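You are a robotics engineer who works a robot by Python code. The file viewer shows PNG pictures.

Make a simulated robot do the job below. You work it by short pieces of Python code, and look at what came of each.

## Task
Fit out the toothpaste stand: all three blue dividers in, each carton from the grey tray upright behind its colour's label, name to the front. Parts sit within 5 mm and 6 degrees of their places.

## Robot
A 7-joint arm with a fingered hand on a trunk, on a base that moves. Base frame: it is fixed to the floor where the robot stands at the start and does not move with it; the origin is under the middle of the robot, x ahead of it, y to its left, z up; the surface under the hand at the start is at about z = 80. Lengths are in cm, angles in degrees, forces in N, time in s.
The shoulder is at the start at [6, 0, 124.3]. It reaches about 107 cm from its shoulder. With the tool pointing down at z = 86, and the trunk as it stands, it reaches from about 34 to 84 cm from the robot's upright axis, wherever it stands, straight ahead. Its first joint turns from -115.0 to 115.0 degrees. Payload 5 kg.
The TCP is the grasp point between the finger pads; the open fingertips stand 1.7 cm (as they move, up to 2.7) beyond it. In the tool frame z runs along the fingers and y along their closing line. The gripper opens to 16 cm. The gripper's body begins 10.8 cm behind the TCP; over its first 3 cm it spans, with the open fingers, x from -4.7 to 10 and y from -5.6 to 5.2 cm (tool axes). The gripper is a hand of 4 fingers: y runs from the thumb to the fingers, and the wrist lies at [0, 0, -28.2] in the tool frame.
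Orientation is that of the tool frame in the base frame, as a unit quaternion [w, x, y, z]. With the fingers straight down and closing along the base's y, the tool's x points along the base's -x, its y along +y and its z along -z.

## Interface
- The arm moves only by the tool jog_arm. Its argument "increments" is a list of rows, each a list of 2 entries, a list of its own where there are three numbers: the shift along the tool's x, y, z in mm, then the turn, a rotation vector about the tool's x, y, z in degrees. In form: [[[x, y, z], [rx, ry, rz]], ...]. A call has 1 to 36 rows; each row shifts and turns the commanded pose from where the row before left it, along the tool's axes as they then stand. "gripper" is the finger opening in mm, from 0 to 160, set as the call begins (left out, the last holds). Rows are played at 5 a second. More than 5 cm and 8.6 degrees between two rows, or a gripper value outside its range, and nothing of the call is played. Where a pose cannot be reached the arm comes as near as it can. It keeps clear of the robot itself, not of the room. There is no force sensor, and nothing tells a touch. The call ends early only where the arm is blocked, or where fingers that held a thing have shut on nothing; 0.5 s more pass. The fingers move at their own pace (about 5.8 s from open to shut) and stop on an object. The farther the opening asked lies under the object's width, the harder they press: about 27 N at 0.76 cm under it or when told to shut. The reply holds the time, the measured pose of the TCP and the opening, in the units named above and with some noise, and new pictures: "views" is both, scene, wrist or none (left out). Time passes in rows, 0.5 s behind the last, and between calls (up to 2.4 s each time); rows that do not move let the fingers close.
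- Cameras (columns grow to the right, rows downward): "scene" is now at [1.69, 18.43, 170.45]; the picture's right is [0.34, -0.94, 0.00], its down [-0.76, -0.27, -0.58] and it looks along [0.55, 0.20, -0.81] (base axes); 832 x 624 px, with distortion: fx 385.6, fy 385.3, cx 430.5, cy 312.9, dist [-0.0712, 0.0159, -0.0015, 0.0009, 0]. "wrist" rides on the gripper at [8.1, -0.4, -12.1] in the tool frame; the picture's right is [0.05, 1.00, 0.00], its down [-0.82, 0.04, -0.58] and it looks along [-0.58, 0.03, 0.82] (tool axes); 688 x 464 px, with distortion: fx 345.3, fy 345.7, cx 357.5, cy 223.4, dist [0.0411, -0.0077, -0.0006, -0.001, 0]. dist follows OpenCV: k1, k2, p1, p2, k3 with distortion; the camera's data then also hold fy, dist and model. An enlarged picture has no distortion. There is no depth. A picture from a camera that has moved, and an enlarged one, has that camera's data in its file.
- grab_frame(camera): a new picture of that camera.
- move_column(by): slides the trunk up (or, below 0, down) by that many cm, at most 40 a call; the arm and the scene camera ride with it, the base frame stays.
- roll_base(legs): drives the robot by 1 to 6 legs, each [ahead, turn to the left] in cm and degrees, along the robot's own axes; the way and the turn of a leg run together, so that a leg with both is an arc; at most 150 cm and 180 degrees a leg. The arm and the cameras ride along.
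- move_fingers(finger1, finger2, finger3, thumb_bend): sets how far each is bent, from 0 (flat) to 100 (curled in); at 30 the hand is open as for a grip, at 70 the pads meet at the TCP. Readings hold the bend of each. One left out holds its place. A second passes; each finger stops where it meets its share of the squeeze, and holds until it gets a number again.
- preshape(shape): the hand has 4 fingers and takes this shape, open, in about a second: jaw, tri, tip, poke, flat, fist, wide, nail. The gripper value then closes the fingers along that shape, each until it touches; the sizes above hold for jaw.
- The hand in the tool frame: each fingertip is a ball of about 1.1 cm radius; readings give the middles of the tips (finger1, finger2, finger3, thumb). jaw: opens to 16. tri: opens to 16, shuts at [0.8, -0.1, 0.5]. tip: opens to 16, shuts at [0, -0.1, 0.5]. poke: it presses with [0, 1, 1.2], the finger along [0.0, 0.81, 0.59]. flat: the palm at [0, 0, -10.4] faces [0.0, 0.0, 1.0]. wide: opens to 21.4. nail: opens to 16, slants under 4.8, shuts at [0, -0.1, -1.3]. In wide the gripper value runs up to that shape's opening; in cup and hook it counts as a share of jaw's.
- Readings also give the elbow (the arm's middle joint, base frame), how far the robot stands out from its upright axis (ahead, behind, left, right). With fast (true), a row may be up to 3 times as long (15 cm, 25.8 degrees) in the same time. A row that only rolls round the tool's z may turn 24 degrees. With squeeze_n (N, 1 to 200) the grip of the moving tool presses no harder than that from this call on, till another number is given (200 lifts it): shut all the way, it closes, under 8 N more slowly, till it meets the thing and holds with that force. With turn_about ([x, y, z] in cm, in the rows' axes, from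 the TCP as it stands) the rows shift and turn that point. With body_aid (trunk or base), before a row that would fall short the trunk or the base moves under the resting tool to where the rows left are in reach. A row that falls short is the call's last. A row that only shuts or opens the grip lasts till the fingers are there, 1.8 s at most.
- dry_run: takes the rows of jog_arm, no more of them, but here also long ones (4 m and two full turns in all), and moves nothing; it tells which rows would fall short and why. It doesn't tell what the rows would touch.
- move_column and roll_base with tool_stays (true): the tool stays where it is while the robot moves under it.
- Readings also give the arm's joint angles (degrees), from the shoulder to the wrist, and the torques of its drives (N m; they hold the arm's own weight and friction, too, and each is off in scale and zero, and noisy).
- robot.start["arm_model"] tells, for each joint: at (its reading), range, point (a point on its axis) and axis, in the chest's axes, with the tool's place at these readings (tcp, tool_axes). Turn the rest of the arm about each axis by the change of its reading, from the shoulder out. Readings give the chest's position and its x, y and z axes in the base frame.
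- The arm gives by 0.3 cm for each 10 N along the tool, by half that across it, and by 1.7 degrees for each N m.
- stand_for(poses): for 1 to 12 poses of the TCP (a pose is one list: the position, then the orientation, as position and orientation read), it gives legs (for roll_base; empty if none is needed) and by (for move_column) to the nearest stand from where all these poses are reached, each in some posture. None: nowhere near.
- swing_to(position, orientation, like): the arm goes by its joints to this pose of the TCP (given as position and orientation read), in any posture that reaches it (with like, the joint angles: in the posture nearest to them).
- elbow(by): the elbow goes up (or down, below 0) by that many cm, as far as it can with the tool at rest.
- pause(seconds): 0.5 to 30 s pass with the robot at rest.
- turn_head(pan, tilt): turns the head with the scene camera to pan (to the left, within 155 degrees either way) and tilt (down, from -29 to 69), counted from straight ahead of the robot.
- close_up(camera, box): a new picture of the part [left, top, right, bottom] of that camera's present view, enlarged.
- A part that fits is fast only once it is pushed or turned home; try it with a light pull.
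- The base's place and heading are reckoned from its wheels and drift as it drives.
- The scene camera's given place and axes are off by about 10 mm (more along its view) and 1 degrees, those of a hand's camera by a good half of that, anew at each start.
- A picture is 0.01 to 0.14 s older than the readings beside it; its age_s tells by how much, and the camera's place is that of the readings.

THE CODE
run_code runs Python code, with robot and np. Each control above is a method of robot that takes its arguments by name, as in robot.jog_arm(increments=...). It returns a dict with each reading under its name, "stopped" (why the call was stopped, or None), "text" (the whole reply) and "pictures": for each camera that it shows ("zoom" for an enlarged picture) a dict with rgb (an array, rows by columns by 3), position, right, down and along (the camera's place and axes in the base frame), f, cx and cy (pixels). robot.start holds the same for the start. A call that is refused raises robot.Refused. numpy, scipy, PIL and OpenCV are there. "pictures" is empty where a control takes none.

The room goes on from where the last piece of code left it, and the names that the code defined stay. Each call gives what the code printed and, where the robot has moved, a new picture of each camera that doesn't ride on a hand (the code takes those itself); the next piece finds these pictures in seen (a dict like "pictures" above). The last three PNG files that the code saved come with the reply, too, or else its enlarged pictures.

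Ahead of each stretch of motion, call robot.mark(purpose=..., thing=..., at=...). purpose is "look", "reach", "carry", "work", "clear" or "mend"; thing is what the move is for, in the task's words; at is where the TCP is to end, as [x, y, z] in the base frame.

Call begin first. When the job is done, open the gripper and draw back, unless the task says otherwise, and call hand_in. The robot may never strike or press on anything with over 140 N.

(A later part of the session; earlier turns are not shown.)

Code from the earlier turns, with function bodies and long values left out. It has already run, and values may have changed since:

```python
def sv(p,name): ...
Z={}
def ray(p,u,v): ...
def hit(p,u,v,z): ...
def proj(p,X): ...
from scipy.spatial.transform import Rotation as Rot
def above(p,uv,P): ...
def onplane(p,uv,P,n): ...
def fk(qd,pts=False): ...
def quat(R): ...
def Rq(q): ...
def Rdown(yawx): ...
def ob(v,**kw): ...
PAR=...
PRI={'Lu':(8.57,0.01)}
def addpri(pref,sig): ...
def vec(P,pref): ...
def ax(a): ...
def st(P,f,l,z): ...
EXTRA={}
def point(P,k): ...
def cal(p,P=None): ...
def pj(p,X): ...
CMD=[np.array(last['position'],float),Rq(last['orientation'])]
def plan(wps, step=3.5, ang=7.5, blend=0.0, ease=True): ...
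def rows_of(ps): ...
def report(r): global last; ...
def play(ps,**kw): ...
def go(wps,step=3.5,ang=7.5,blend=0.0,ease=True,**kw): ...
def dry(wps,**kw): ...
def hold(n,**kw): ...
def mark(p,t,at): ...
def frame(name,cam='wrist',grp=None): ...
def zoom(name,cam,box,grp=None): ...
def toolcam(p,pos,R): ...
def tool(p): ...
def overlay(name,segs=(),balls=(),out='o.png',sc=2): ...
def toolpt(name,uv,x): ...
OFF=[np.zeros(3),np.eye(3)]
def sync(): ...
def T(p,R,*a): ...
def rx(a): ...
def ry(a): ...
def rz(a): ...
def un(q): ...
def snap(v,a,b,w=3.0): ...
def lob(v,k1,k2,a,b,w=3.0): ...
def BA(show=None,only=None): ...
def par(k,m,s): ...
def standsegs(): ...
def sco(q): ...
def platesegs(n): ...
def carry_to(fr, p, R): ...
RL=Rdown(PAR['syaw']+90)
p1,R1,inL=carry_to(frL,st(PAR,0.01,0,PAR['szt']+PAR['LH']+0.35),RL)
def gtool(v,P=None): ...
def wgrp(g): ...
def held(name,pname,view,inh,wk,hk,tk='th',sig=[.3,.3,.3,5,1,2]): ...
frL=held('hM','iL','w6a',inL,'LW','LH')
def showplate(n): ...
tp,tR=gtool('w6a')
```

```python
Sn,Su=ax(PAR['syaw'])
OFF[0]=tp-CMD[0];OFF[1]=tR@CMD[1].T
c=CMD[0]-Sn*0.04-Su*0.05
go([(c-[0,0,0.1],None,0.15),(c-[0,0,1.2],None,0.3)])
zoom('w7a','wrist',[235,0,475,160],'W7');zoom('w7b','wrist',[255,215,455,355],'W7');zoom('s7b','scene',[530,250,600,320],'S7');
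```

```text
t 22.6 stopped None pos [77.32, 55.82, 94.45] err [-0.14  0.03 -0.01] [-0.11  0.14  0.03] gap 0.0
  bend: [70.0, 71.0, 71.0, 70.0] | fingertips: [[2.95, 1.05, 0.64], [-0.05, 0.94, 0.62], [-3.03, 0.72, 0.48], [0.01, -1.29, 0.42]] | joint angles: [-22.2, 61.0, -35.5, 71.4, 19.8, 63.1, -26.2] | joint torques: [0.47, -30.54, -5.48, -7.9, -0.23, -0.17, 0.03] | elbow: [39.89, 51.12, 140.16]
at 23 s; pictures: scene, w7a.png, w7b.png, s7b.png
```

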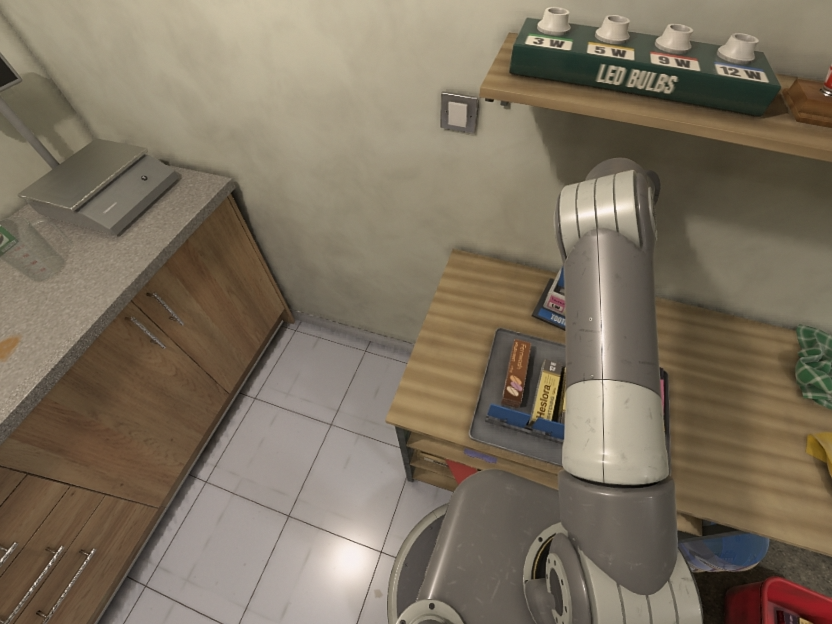

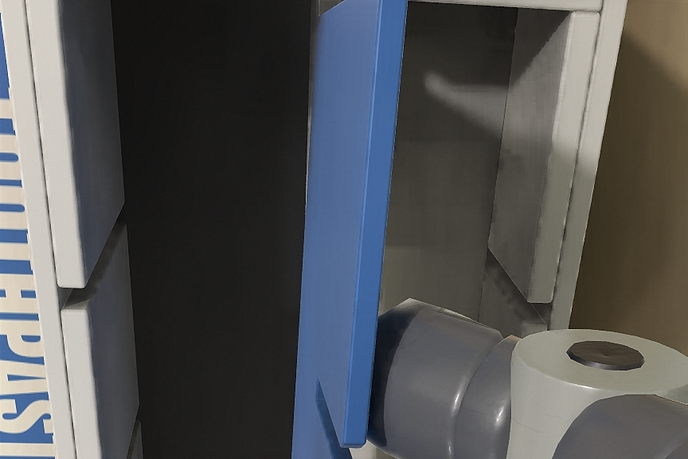

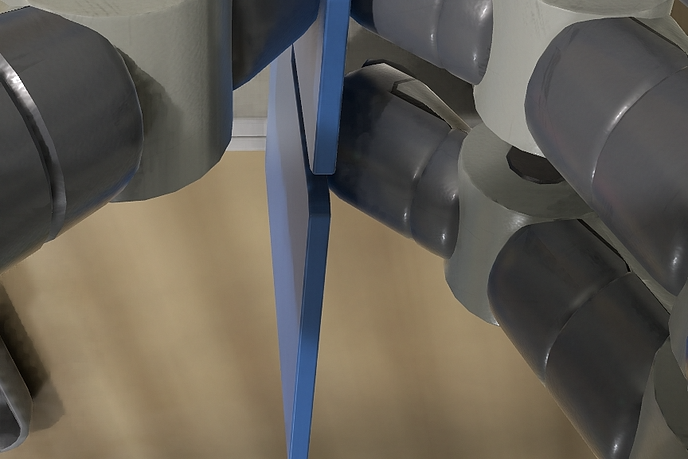

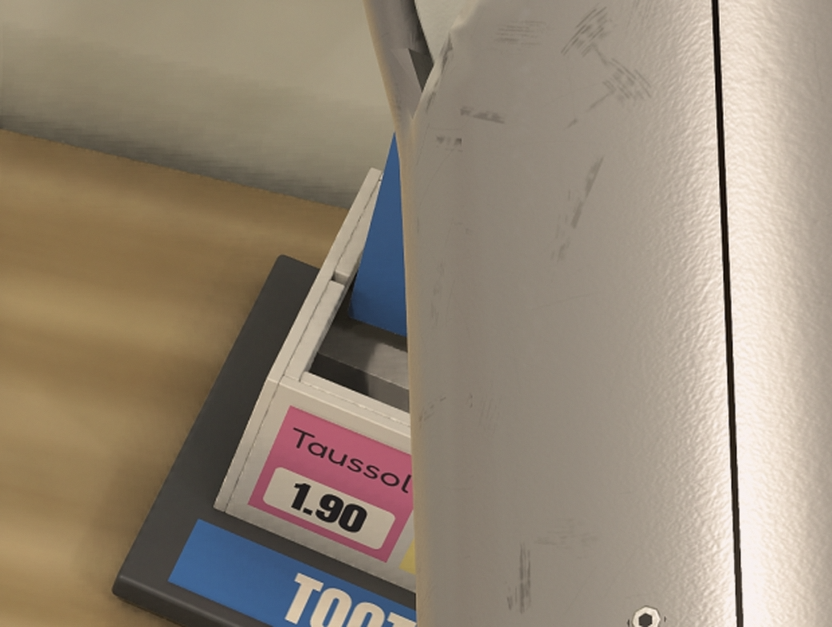

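```python
zoom('w7c','wrist',[270,225,430,375],'W7');frame('w7',grp='W7');
```

```text
at 23 s; pictures: w7c.png, w7.png
```

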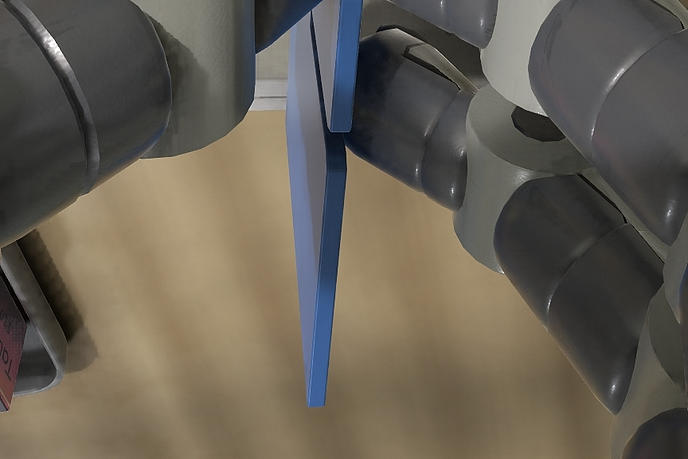

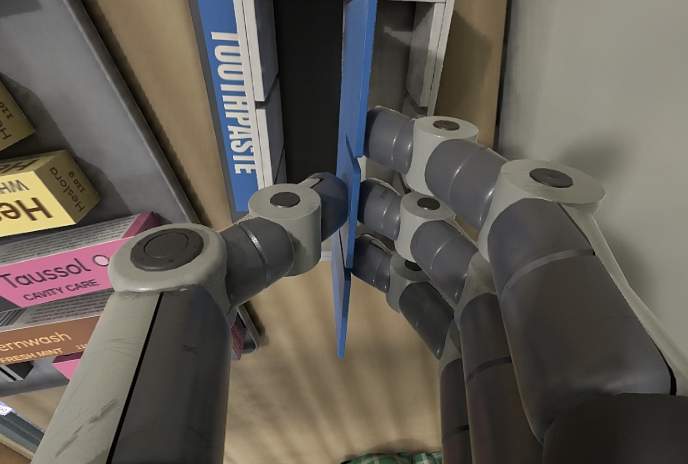

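```python
frL=held('hN','iN','w7a',inL,'LW','LH',sig=[.4,.3,.4,5,10,4]);PAR['iN4']=-7
lob('w7a','hNpmb','hNmmb',(318,25),(292,450),w=2);lob('w7a','hNppt','hNmpt',(407,8),(379,300),w=2);lob('w7a','hNpmb','hNpmt',(323,12),(341,2),w=2)
lob('w7a','FL','FR',(4,5),(56,455));lob('w7a','BL','BR',(626,5),(568,320))
ob('w7a',gF1l=(58,287.5),gF1li=(85,287.5),gF1r=(61,309),gF1ri=(87,309),gB1l=(551,302.5),gB1li=(528,302.5))
ob('w7c',hNmmt=(308,407),hNmpt=(325,407));lob('w7c','hNmmt','hNmmb',(307,395),(288,150));lob('w7b','FR','BR',(228,151),(264,150.5))
lob('s7b','hNpmt','hNpmb',(394,140),(351,303));lob('s7b','hNpmb','hNmmb',(358,321),(403,334))
ob('s7b',BL=(370,168),FL=(268,376),FLb=(214,505))
BA(show=['s','S','t','g','L','iN','wrist','W7'])
showplate('hN');showplate('hM')
tp,tR=gtool('w7a');print(tp-CMD[0],np.degrees(Rot.from_matrix(tR@CMD[1].T).as_rotvec()))
for i,v in enumerate(('w7a','w7b','s7b')): overlay(v,standsegs()+platesegs('hN'),out='o%d.png'%i)
```

```text
cost 82.8 sx 77.08±0.09, sy 55.67±0.08, syaw 12.52±0.12, SW 16.51±0.04, SD 9.85±0.02, szt 87.98±0.13, szb 81.25±0.13, Lu 8.57±0.01, LW 15.60±0.05, Lz 88.02±0.13, S1u 35.65±0.07, S2u 25.16±0.05, SWd 8.94±0.04, Sz 89.75±0.14, scene0 -0.38±0.17, scene1 1.09±0.24, scene2 -0.60±0.22, scene3 -0.72±0.10, scene4 -0.48±0.08, scene5 -0.93±0.11, wrist0 0.09±0.09, wrist1 0.08±0.09, wrist2 0.08±0.11, wrist3 0.39±0.11, wrist4 0.28±0.13, wrist5 -0.40±0.12, S00 -0.18±0.11, S01 -0.26±0.13, S05 -0.02±0.04, t1 0.40±0.01, t2 0.46±0.01, gw 0.38±0.01, gp 4.97±0.02, th 0.27±0.01, LH 7.95±0.05, go 0.02±0.02, iN0 0.08±0.07, iN1 0.05±0.08, iN2 -0.03±0.11, iN3 1.09±0.15, iN4 -6.14±0.21, iN5 2.12±0.14, W70 -0.02±0.06, W71 -0.10±0.06, W72 0.07±0.05, W73 0.01±0.09, W74 0.00±0.11, W75 0.02±0.08
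pb [ 0.17  6.94 -1.56]
mb [-0.41 -8.55  0.18]
pt [0.39 7.82 6.34]
mt [-0.19 -7.68  8.07]
pb [0.08 7.87 0.26]
mb [ 0.03 -7.73  0.16]
pt [0.11 7.82 8.21]
mt [ 0.07 -7.79  8.11]
[-0.23 -0.01  0.12] [-0.13  0.15  0.09]
at 23 s; pictures: o0.png, o1.png, o2.png
```

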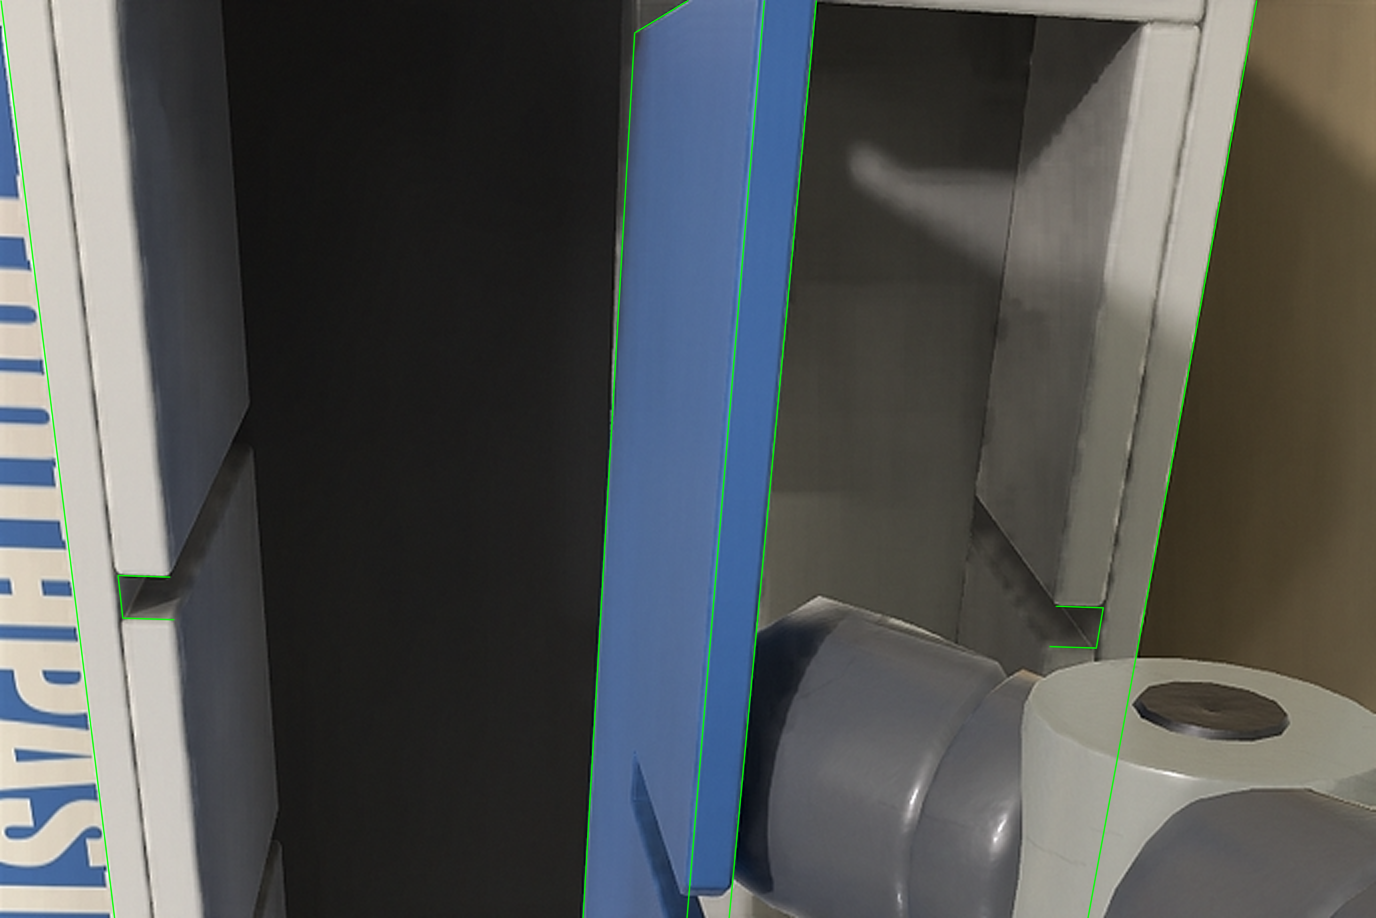

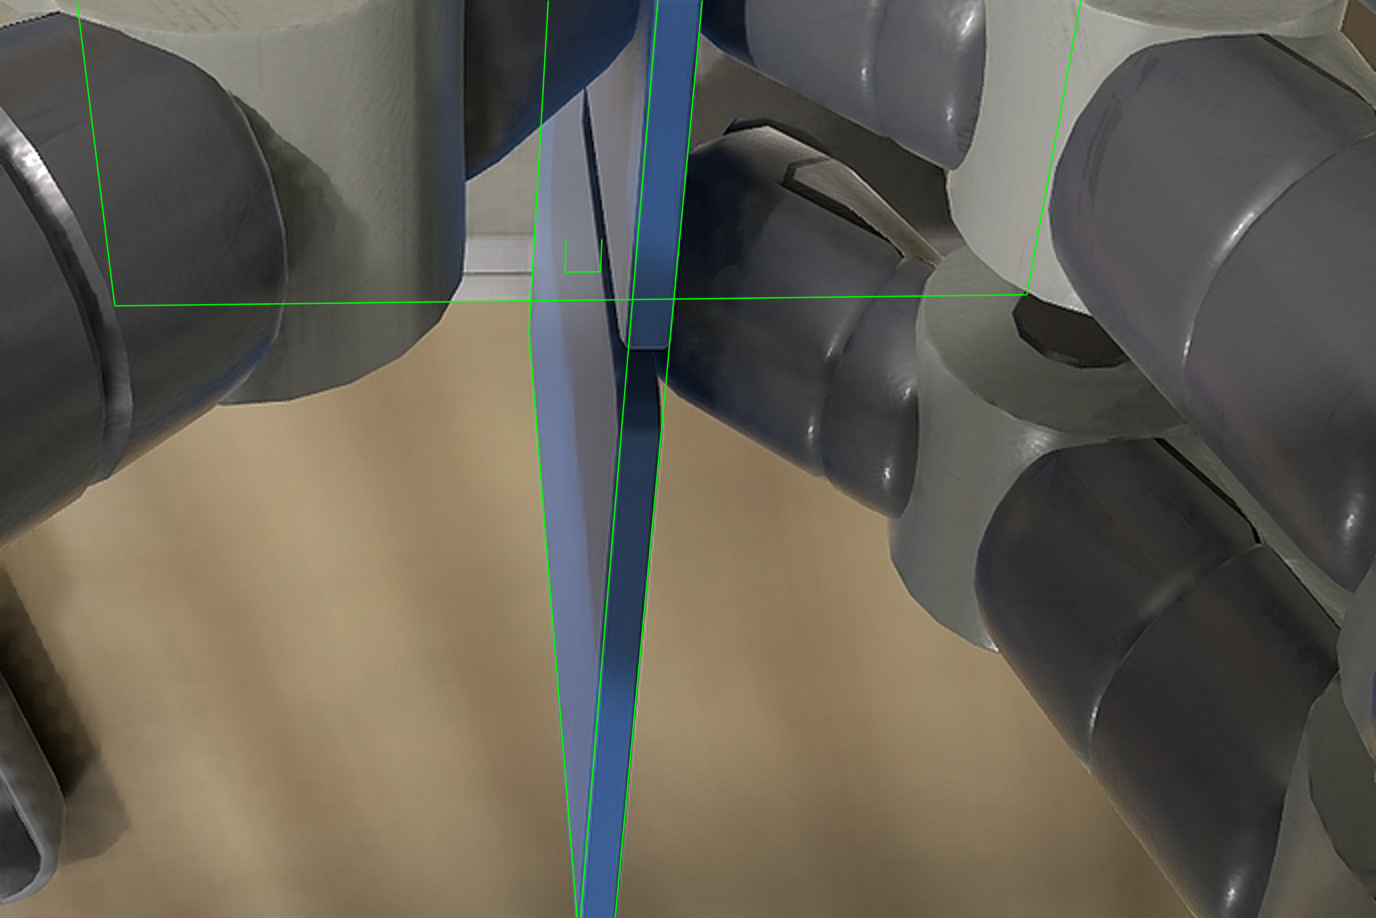

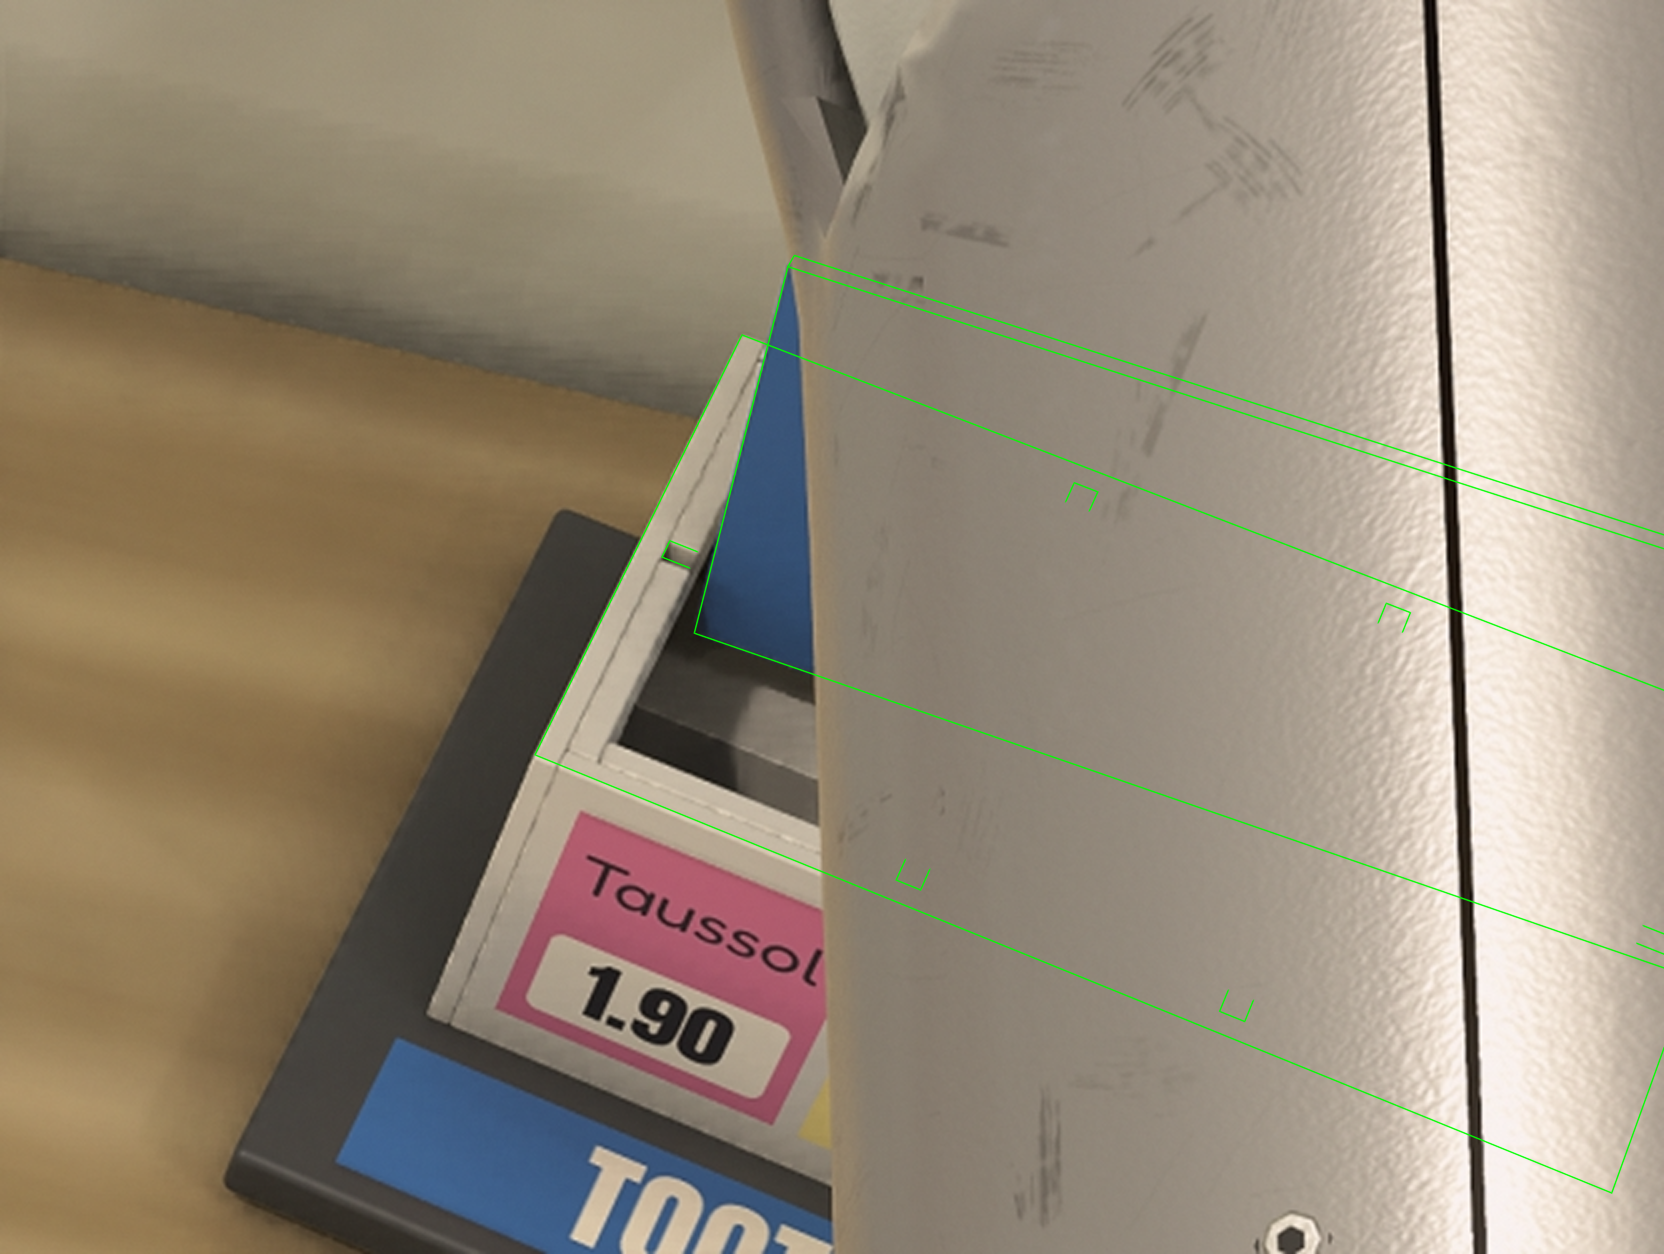

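```python
def plate_pose(l_edge,z_corner,tilt,f=None):
    # left edge crosses rim level at l_edge; left lower corner at z_corner; left end low by tilt
    f=PAR['go'] if f is None else f
    R=Rdown(PAR['syaw']+90)@ry(-tilt);corner=st(PAR,f,l_edge+z_corner*np.tan(np.radians(tilt)),PAR['szt']+z_corner)
    return corner-R@np.array([PAR['LW']/2,0,PAR['LH']]),R
def via(fr,view,p,R,*a):
    tp,tR=gtool(view);q,Q=fr(PAR);D=R@Q.T;return T(p+D@(tp-q),D@tR,*a)
OFF[0]=np.array([-0.25,-0.03,-0.05]);OFF[1]=Rot.from_rotvec(np.radians([.1,.17,0])).as_matrix()
p,R=plate_pose(7.22,-0.7,4.5);print(R[:,0])
wp=via(frL,'w7a',p,R,0.4);print(wp[0]-CMD[0])
mark('mend','long blue divider',wp[0])
go([wp],ang=1.5)
zoom('w8a','wrist',[235,0,475,160],'W8');zoom('w8b','wrist',[270,225,430,375],'W8');zoom('s8b','scene',[530,250,600,320],'S8');
q,Q=frL(PAR);tp,tR=gtool('w7a');inN=(tR.T@(q-tp),tR.T@Q)
frL=held('hO','iO','w8a',inN,'LW','LH',sig=[.1,.1,.1,3,2,2])
for i,v in enumerate(('w8a','w8b','s8b')): overlay(v,standsegs()+platesegs('hO'),out='o%d.png'%i)
```

```text
[-0.22  0.97 -0.08]
[-0.04 -0.03  0.8 ]
t 23.9 stopped None pos [77.25, 55.54, 95.28] err [-0.17 -0.22  0.02] [ 0.15 -0.14  0.26] gap 0.0
  bend: [71.0, 71.0, 71.0, 70.0] | fingertips: [[2.96, 0.86, 0.55], [-0.05, 0.94, 0.62], [-3.02, 0.81, 0.65], [0.01, -1.29, 0.42]] | joint angles: [-21.8, 58.9, -35.0, 74.4, 22.9, 60.5, -30.9] | joint torques: [0.25, -31.97, -6.04, -8.86, 0.27, 0.0, 0.09] | elbow: [39.69, 50.41, 141.38]
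at 24 s; pictures: scene, o0.png, o1.png, o2.png
```

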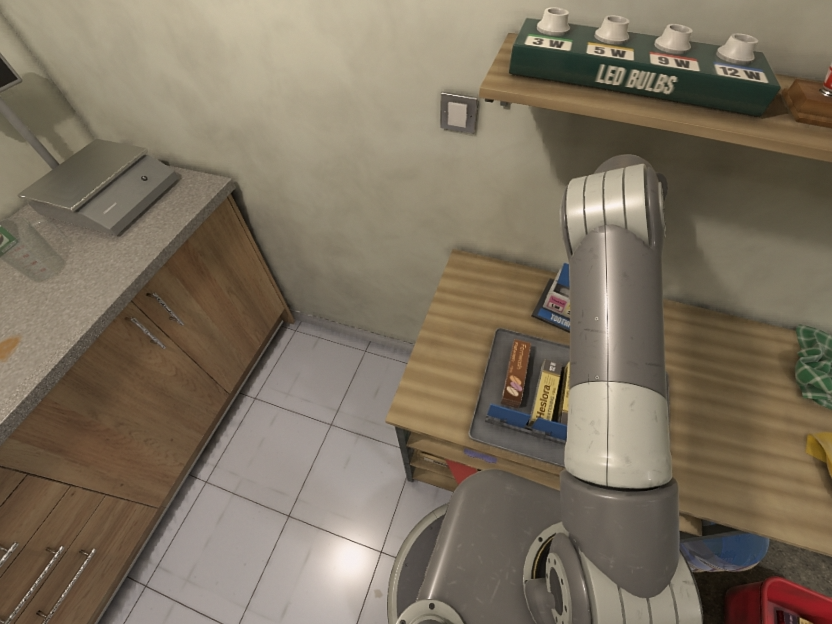

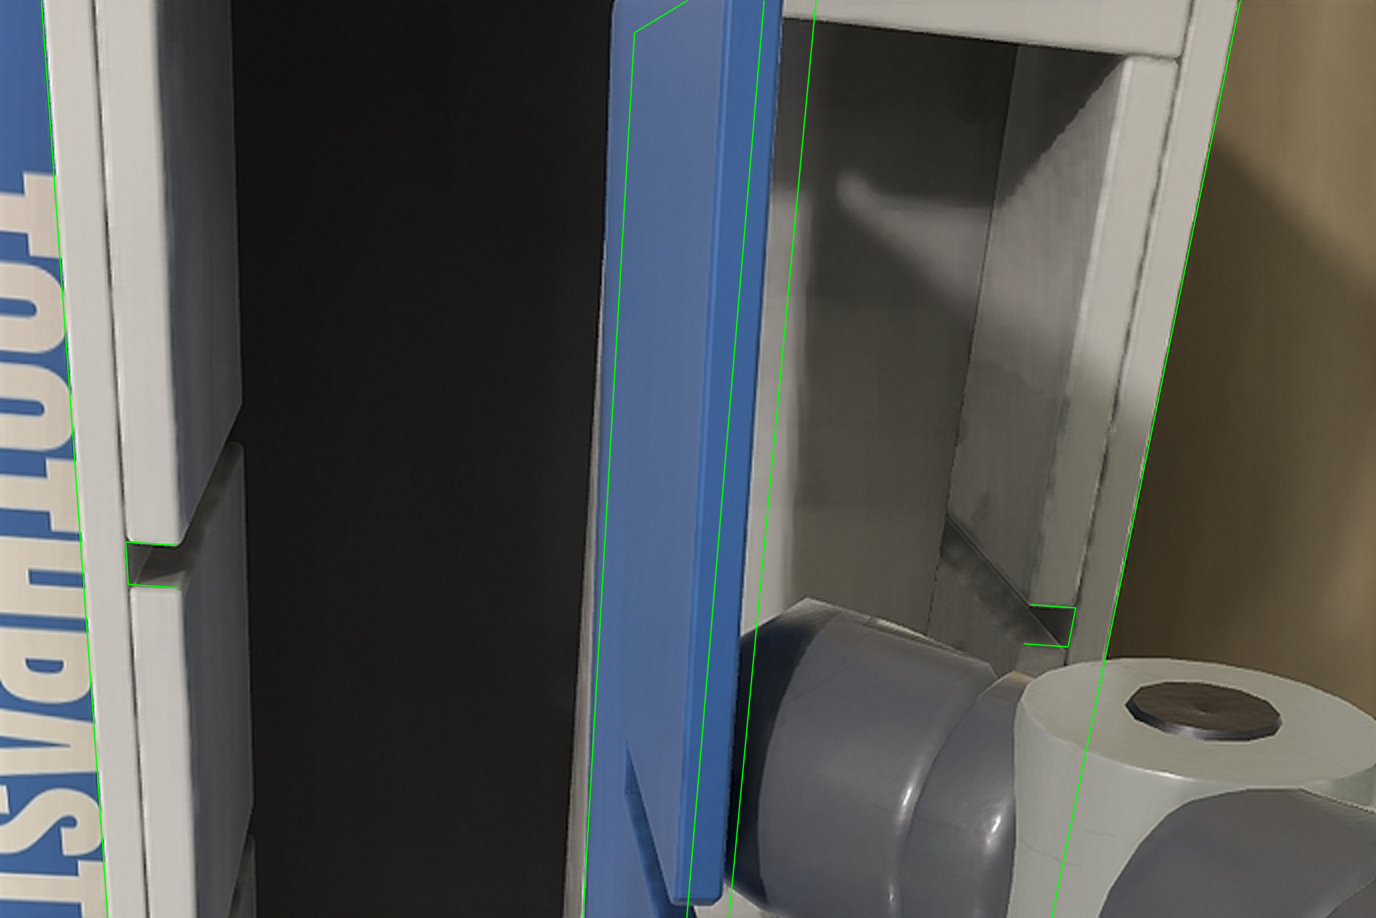

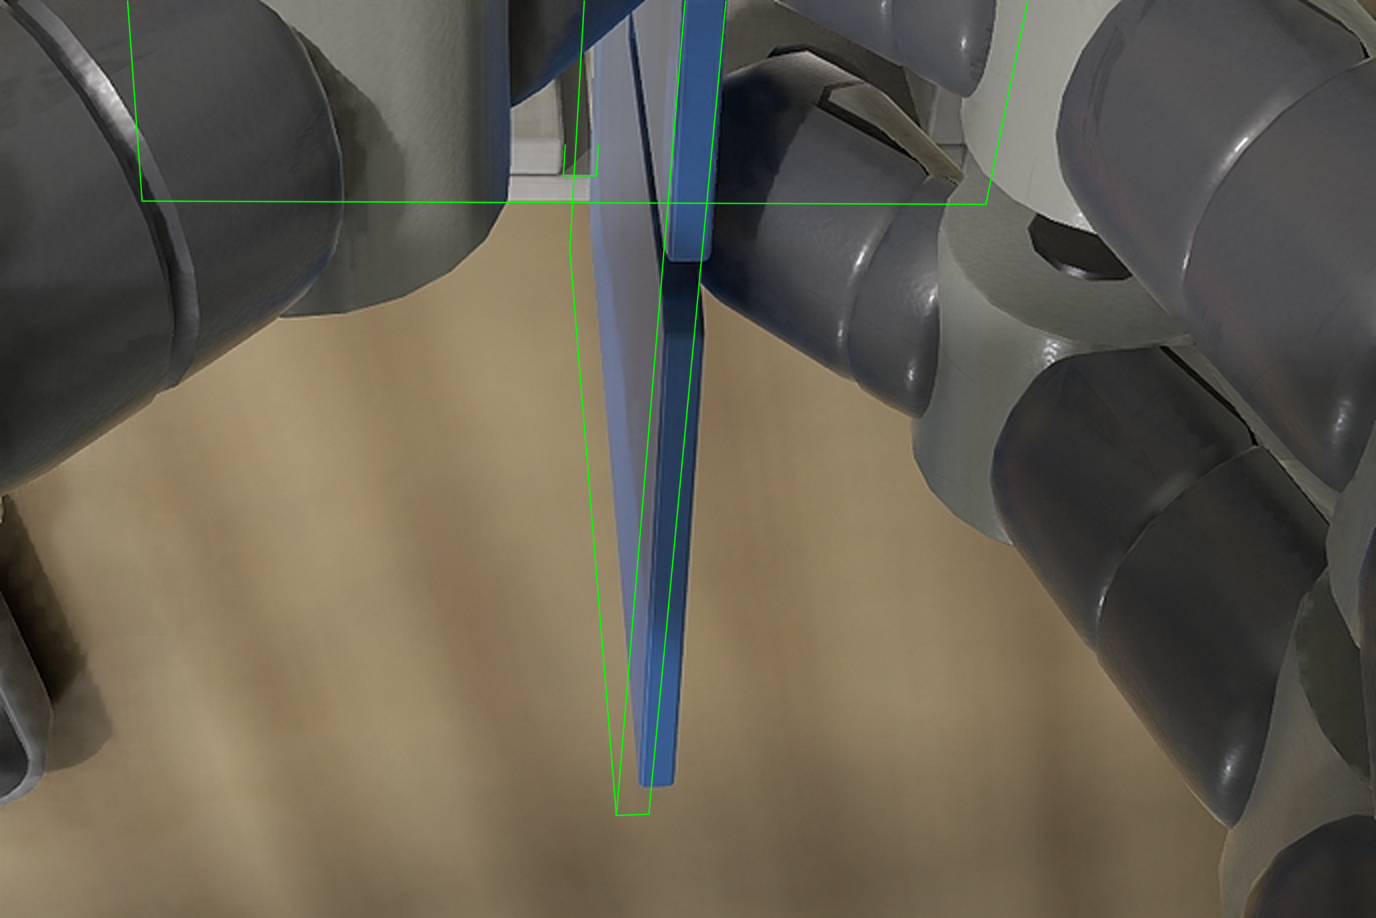

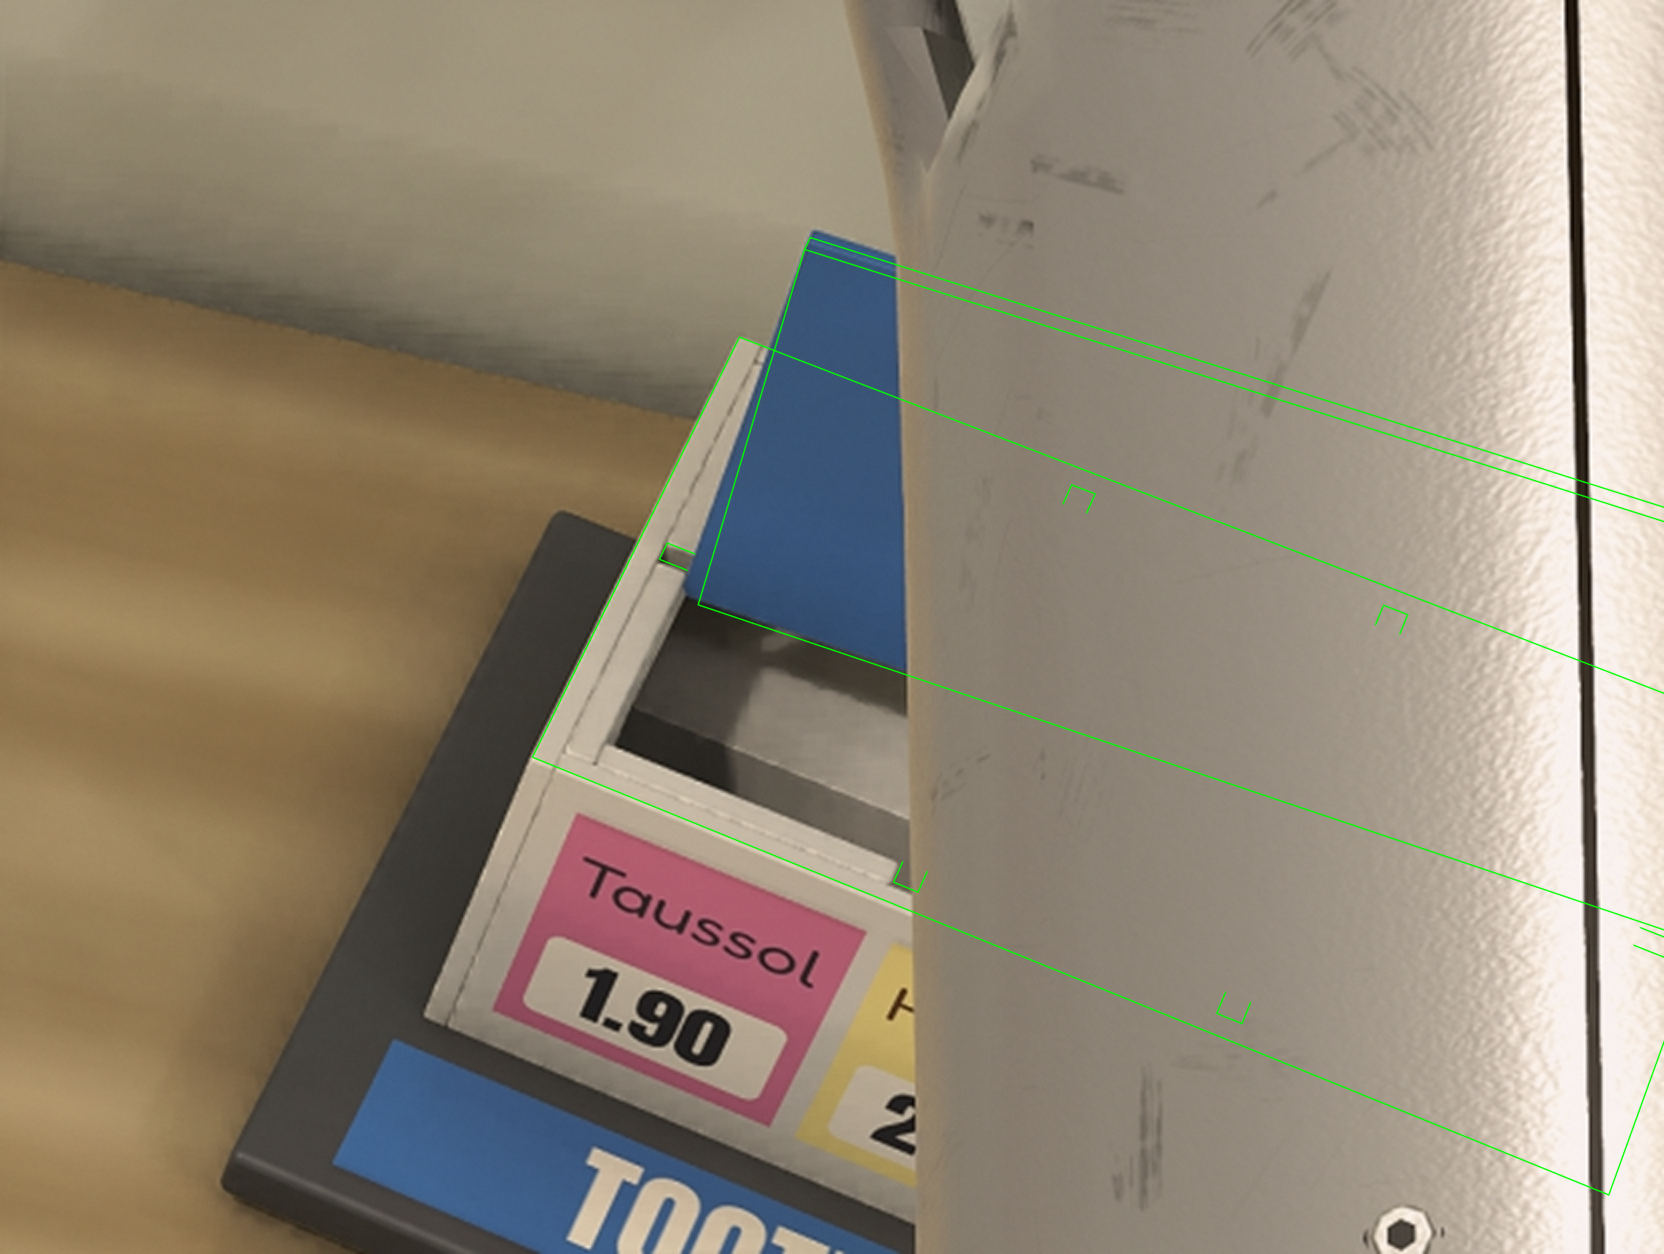

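```python
lob('w8a','hOpmb','hOmmb',(306,15),(292,450),w=2);lob('w8a','hOppt','hOmpt',(392,15),(371,300),w=2)
lob('w8a','FL','FR',(22,5),(53,455));lob('w8a','BL','BR',(619,5),(554,320))
ob('w8a',gF1l=(63.5,271.5),gF1li=(89,273),gF1r=(65,293),gF1ri=(91,294),gB1l=(537,303.5),gB1li=(515,302),gB1r=(533.5,323))
ob('w8b',hOmmt=(320,393),hOmpt=(337,393),gRf=(281,87.5));lob('w8b','hOmmt','hOmmb',(319,380),(297,125));lob('w8b','FR','BR',(256,101),(292,101))
lob('s8b','hOpmt','hOpmb',(401,128),(346,286));lob('s8b','hOpmb','hOmmb',(354,301),(448,335));lob('s8b','hOppt','hOmpt',(409,116),(445,128))
ob('s8b',BL=(368.5,168.5),FL=(266.5,377),FLb=(212.5,507))
BA(only=['iO','W8','S8'])
showplate('hO')
tp,tR=gtool('w8a');print(tp-CMD[0],np.degrees(Rot.from_matrix(tR@CMD[1].T).as_rotvec()))
BA(show=['s','S','t','g','L','iO','wrist','W8']);showplate('hO')
tp,tR=gtool('w8a');print(tp-CMD[0],np.degrees(Rot.from_matrix(tR@CMD[1].T).as_rotvec()))
```

```text
cost 89.6 iO0 -0.04±0.03, iO1 0.01±0.01, iO2 -0.01±0.02, iO3 0.07±0.08, iO4 2.25±0.19, iO5 -1.65±0.05, W80 -0.00±0.04, W81 0.02±0.03, W82 0.06±0.02, W83 0.02±0.08, W84 0.03±0.10, W85 -0.04±0.06
pb [-0.22  7.35 -0.34]
mb [ 0.25 -8.23  0.26]
pt [-0.22  7.66  7.6 ]
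mt [ 0.25 -7.93  8.2 ]
[-0.24 -0.14  0.01] [0.16 0.09 0.06]
cost 88.7 sx 77.08±0.07, sy 55.68±0.07, syaw 12.53±0.12, SW 16.50±0.03, SD 9.85±0.02, szt 87.95±0.09, szb 81.23±0.09, Lu 8.57±0.01, LW 15.59±0.04, Lz 88.00±0.10, S1u 35.63±0.07, S2u 25.15±0.05, SWd 8.94±0.03, Sz 89.74±0.11, scene0 -0.40±0.16, scene1 1.19±0.21, scene2 -0.55±0.20, scene3 -0.68±0.09, scene4 -0.47±0.08, scene5 -0.95±0.10, wrist0 0.09±0.07, wrist1 0.08±0.07, wrist2 0.09±0.08, wrist3 0.41±0.10, wrist4 0.26±0.12, wrist5 -0.39±0.11, S00 -0.17±0.10, S01 -0.23±0.12, S05 -0.04±0.04, t1 0.40±0.01, t2 0.46±0.01, gw 0.38±0.01, gp 4.97±0.02, th 0.27±0.01, LH 7.97±0.04, go 0.01±0.02, iO0 -0.02±0.06, iO1 0.01±0.06, iO2 -0.00±0.07, iO3 0.04±0.14, iO4 2.23±0.21, iO5 -1.64±0.13, W80 -0.01±0.05, W81 0.01±0.05, W82 0.04±0.04, W83 0.02±0.09, W84 0.00±0.10, W85 -0.03±0.07
pb [-0.22  7.35 -0.36]
mb [ 0.25 -8.22  0.25]
pt [-0.22  7.66  7.61]
mt [ 0.24 -7.91  8.21]
[-0.24 -0.14 -0.01] [0.16 0.07 0.07]
at 24 s; pictures: none, as the robot has not moved
```

```python
def setoff(view):
    tp,tR=gtool(view);OFF[0]=tp-CMD[0];OFF[1]=tR@CMD[1].T;print('off',OFF[0],np.degrees(Rot.from_matrix(OFF[1]).as_rotvec()))
def inhand(fr,view): q,Q=fr(PAR);tp,tR=gtool(view);return (tR.T@(q-tp),tR.T@Q)
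setoff('w8a')
wps=[via(frL,'w8a',*plate_pose(7.32,-0.48,2.7),0.2),via(frL,'w8a',*plate_pose(7.80,-0.52,2.7),0.15)]
mark('carry','long blue divider',wps[-1][0]-[0,0,6.5])
go(wps,ang=0.7)
zoom('w9a','wrist',[235,0,475,160],'W9');zoom('w9b','wrist',[270,225,430,375],'W9');zoom('s9b','scene',[530,250,600,320],'S9');
inO=inhand(frL,'w8a')
frL=held('hP','iP','w9a',inO,'LW','LH',sig=[.1,.1,.1,3,2,2])
for i,v in enumerate(('w9a','w9b','s9b')): overlay(v,standsegs()+platesegs('hP'),out='o%d.png'%i)
```

```text
off [-0.24 -0.14 -0.01] [0.16 0.07 0.07]
t 25.6 stopped None pos [77.1, 56.25, 95.03] err [-0.22  0.02 -0.13] [0.03 0.11 0.3 ] gap 0.0
  bend: [71.0, 71.0, 71.0, 70.0] | fingertips: [[2.96, 0.86, 0.55], [-0.05, 0.94, 0.62], [-3.02, 0.81, 0.65], [0.01, -1.29, 0.42]] | joint angles: [-22.8, 59.6, -35.7, 73.8, 22.6, 60.8, -28.4] | joint torques: [-0.08, -32.98, -4.3, -8.63, 0.51, -0.13, -0.06] | elbow: [39.53, 51.35, 141.38]
at 26 s; pictures: scene, o0.png, o1.png, o2.png
```

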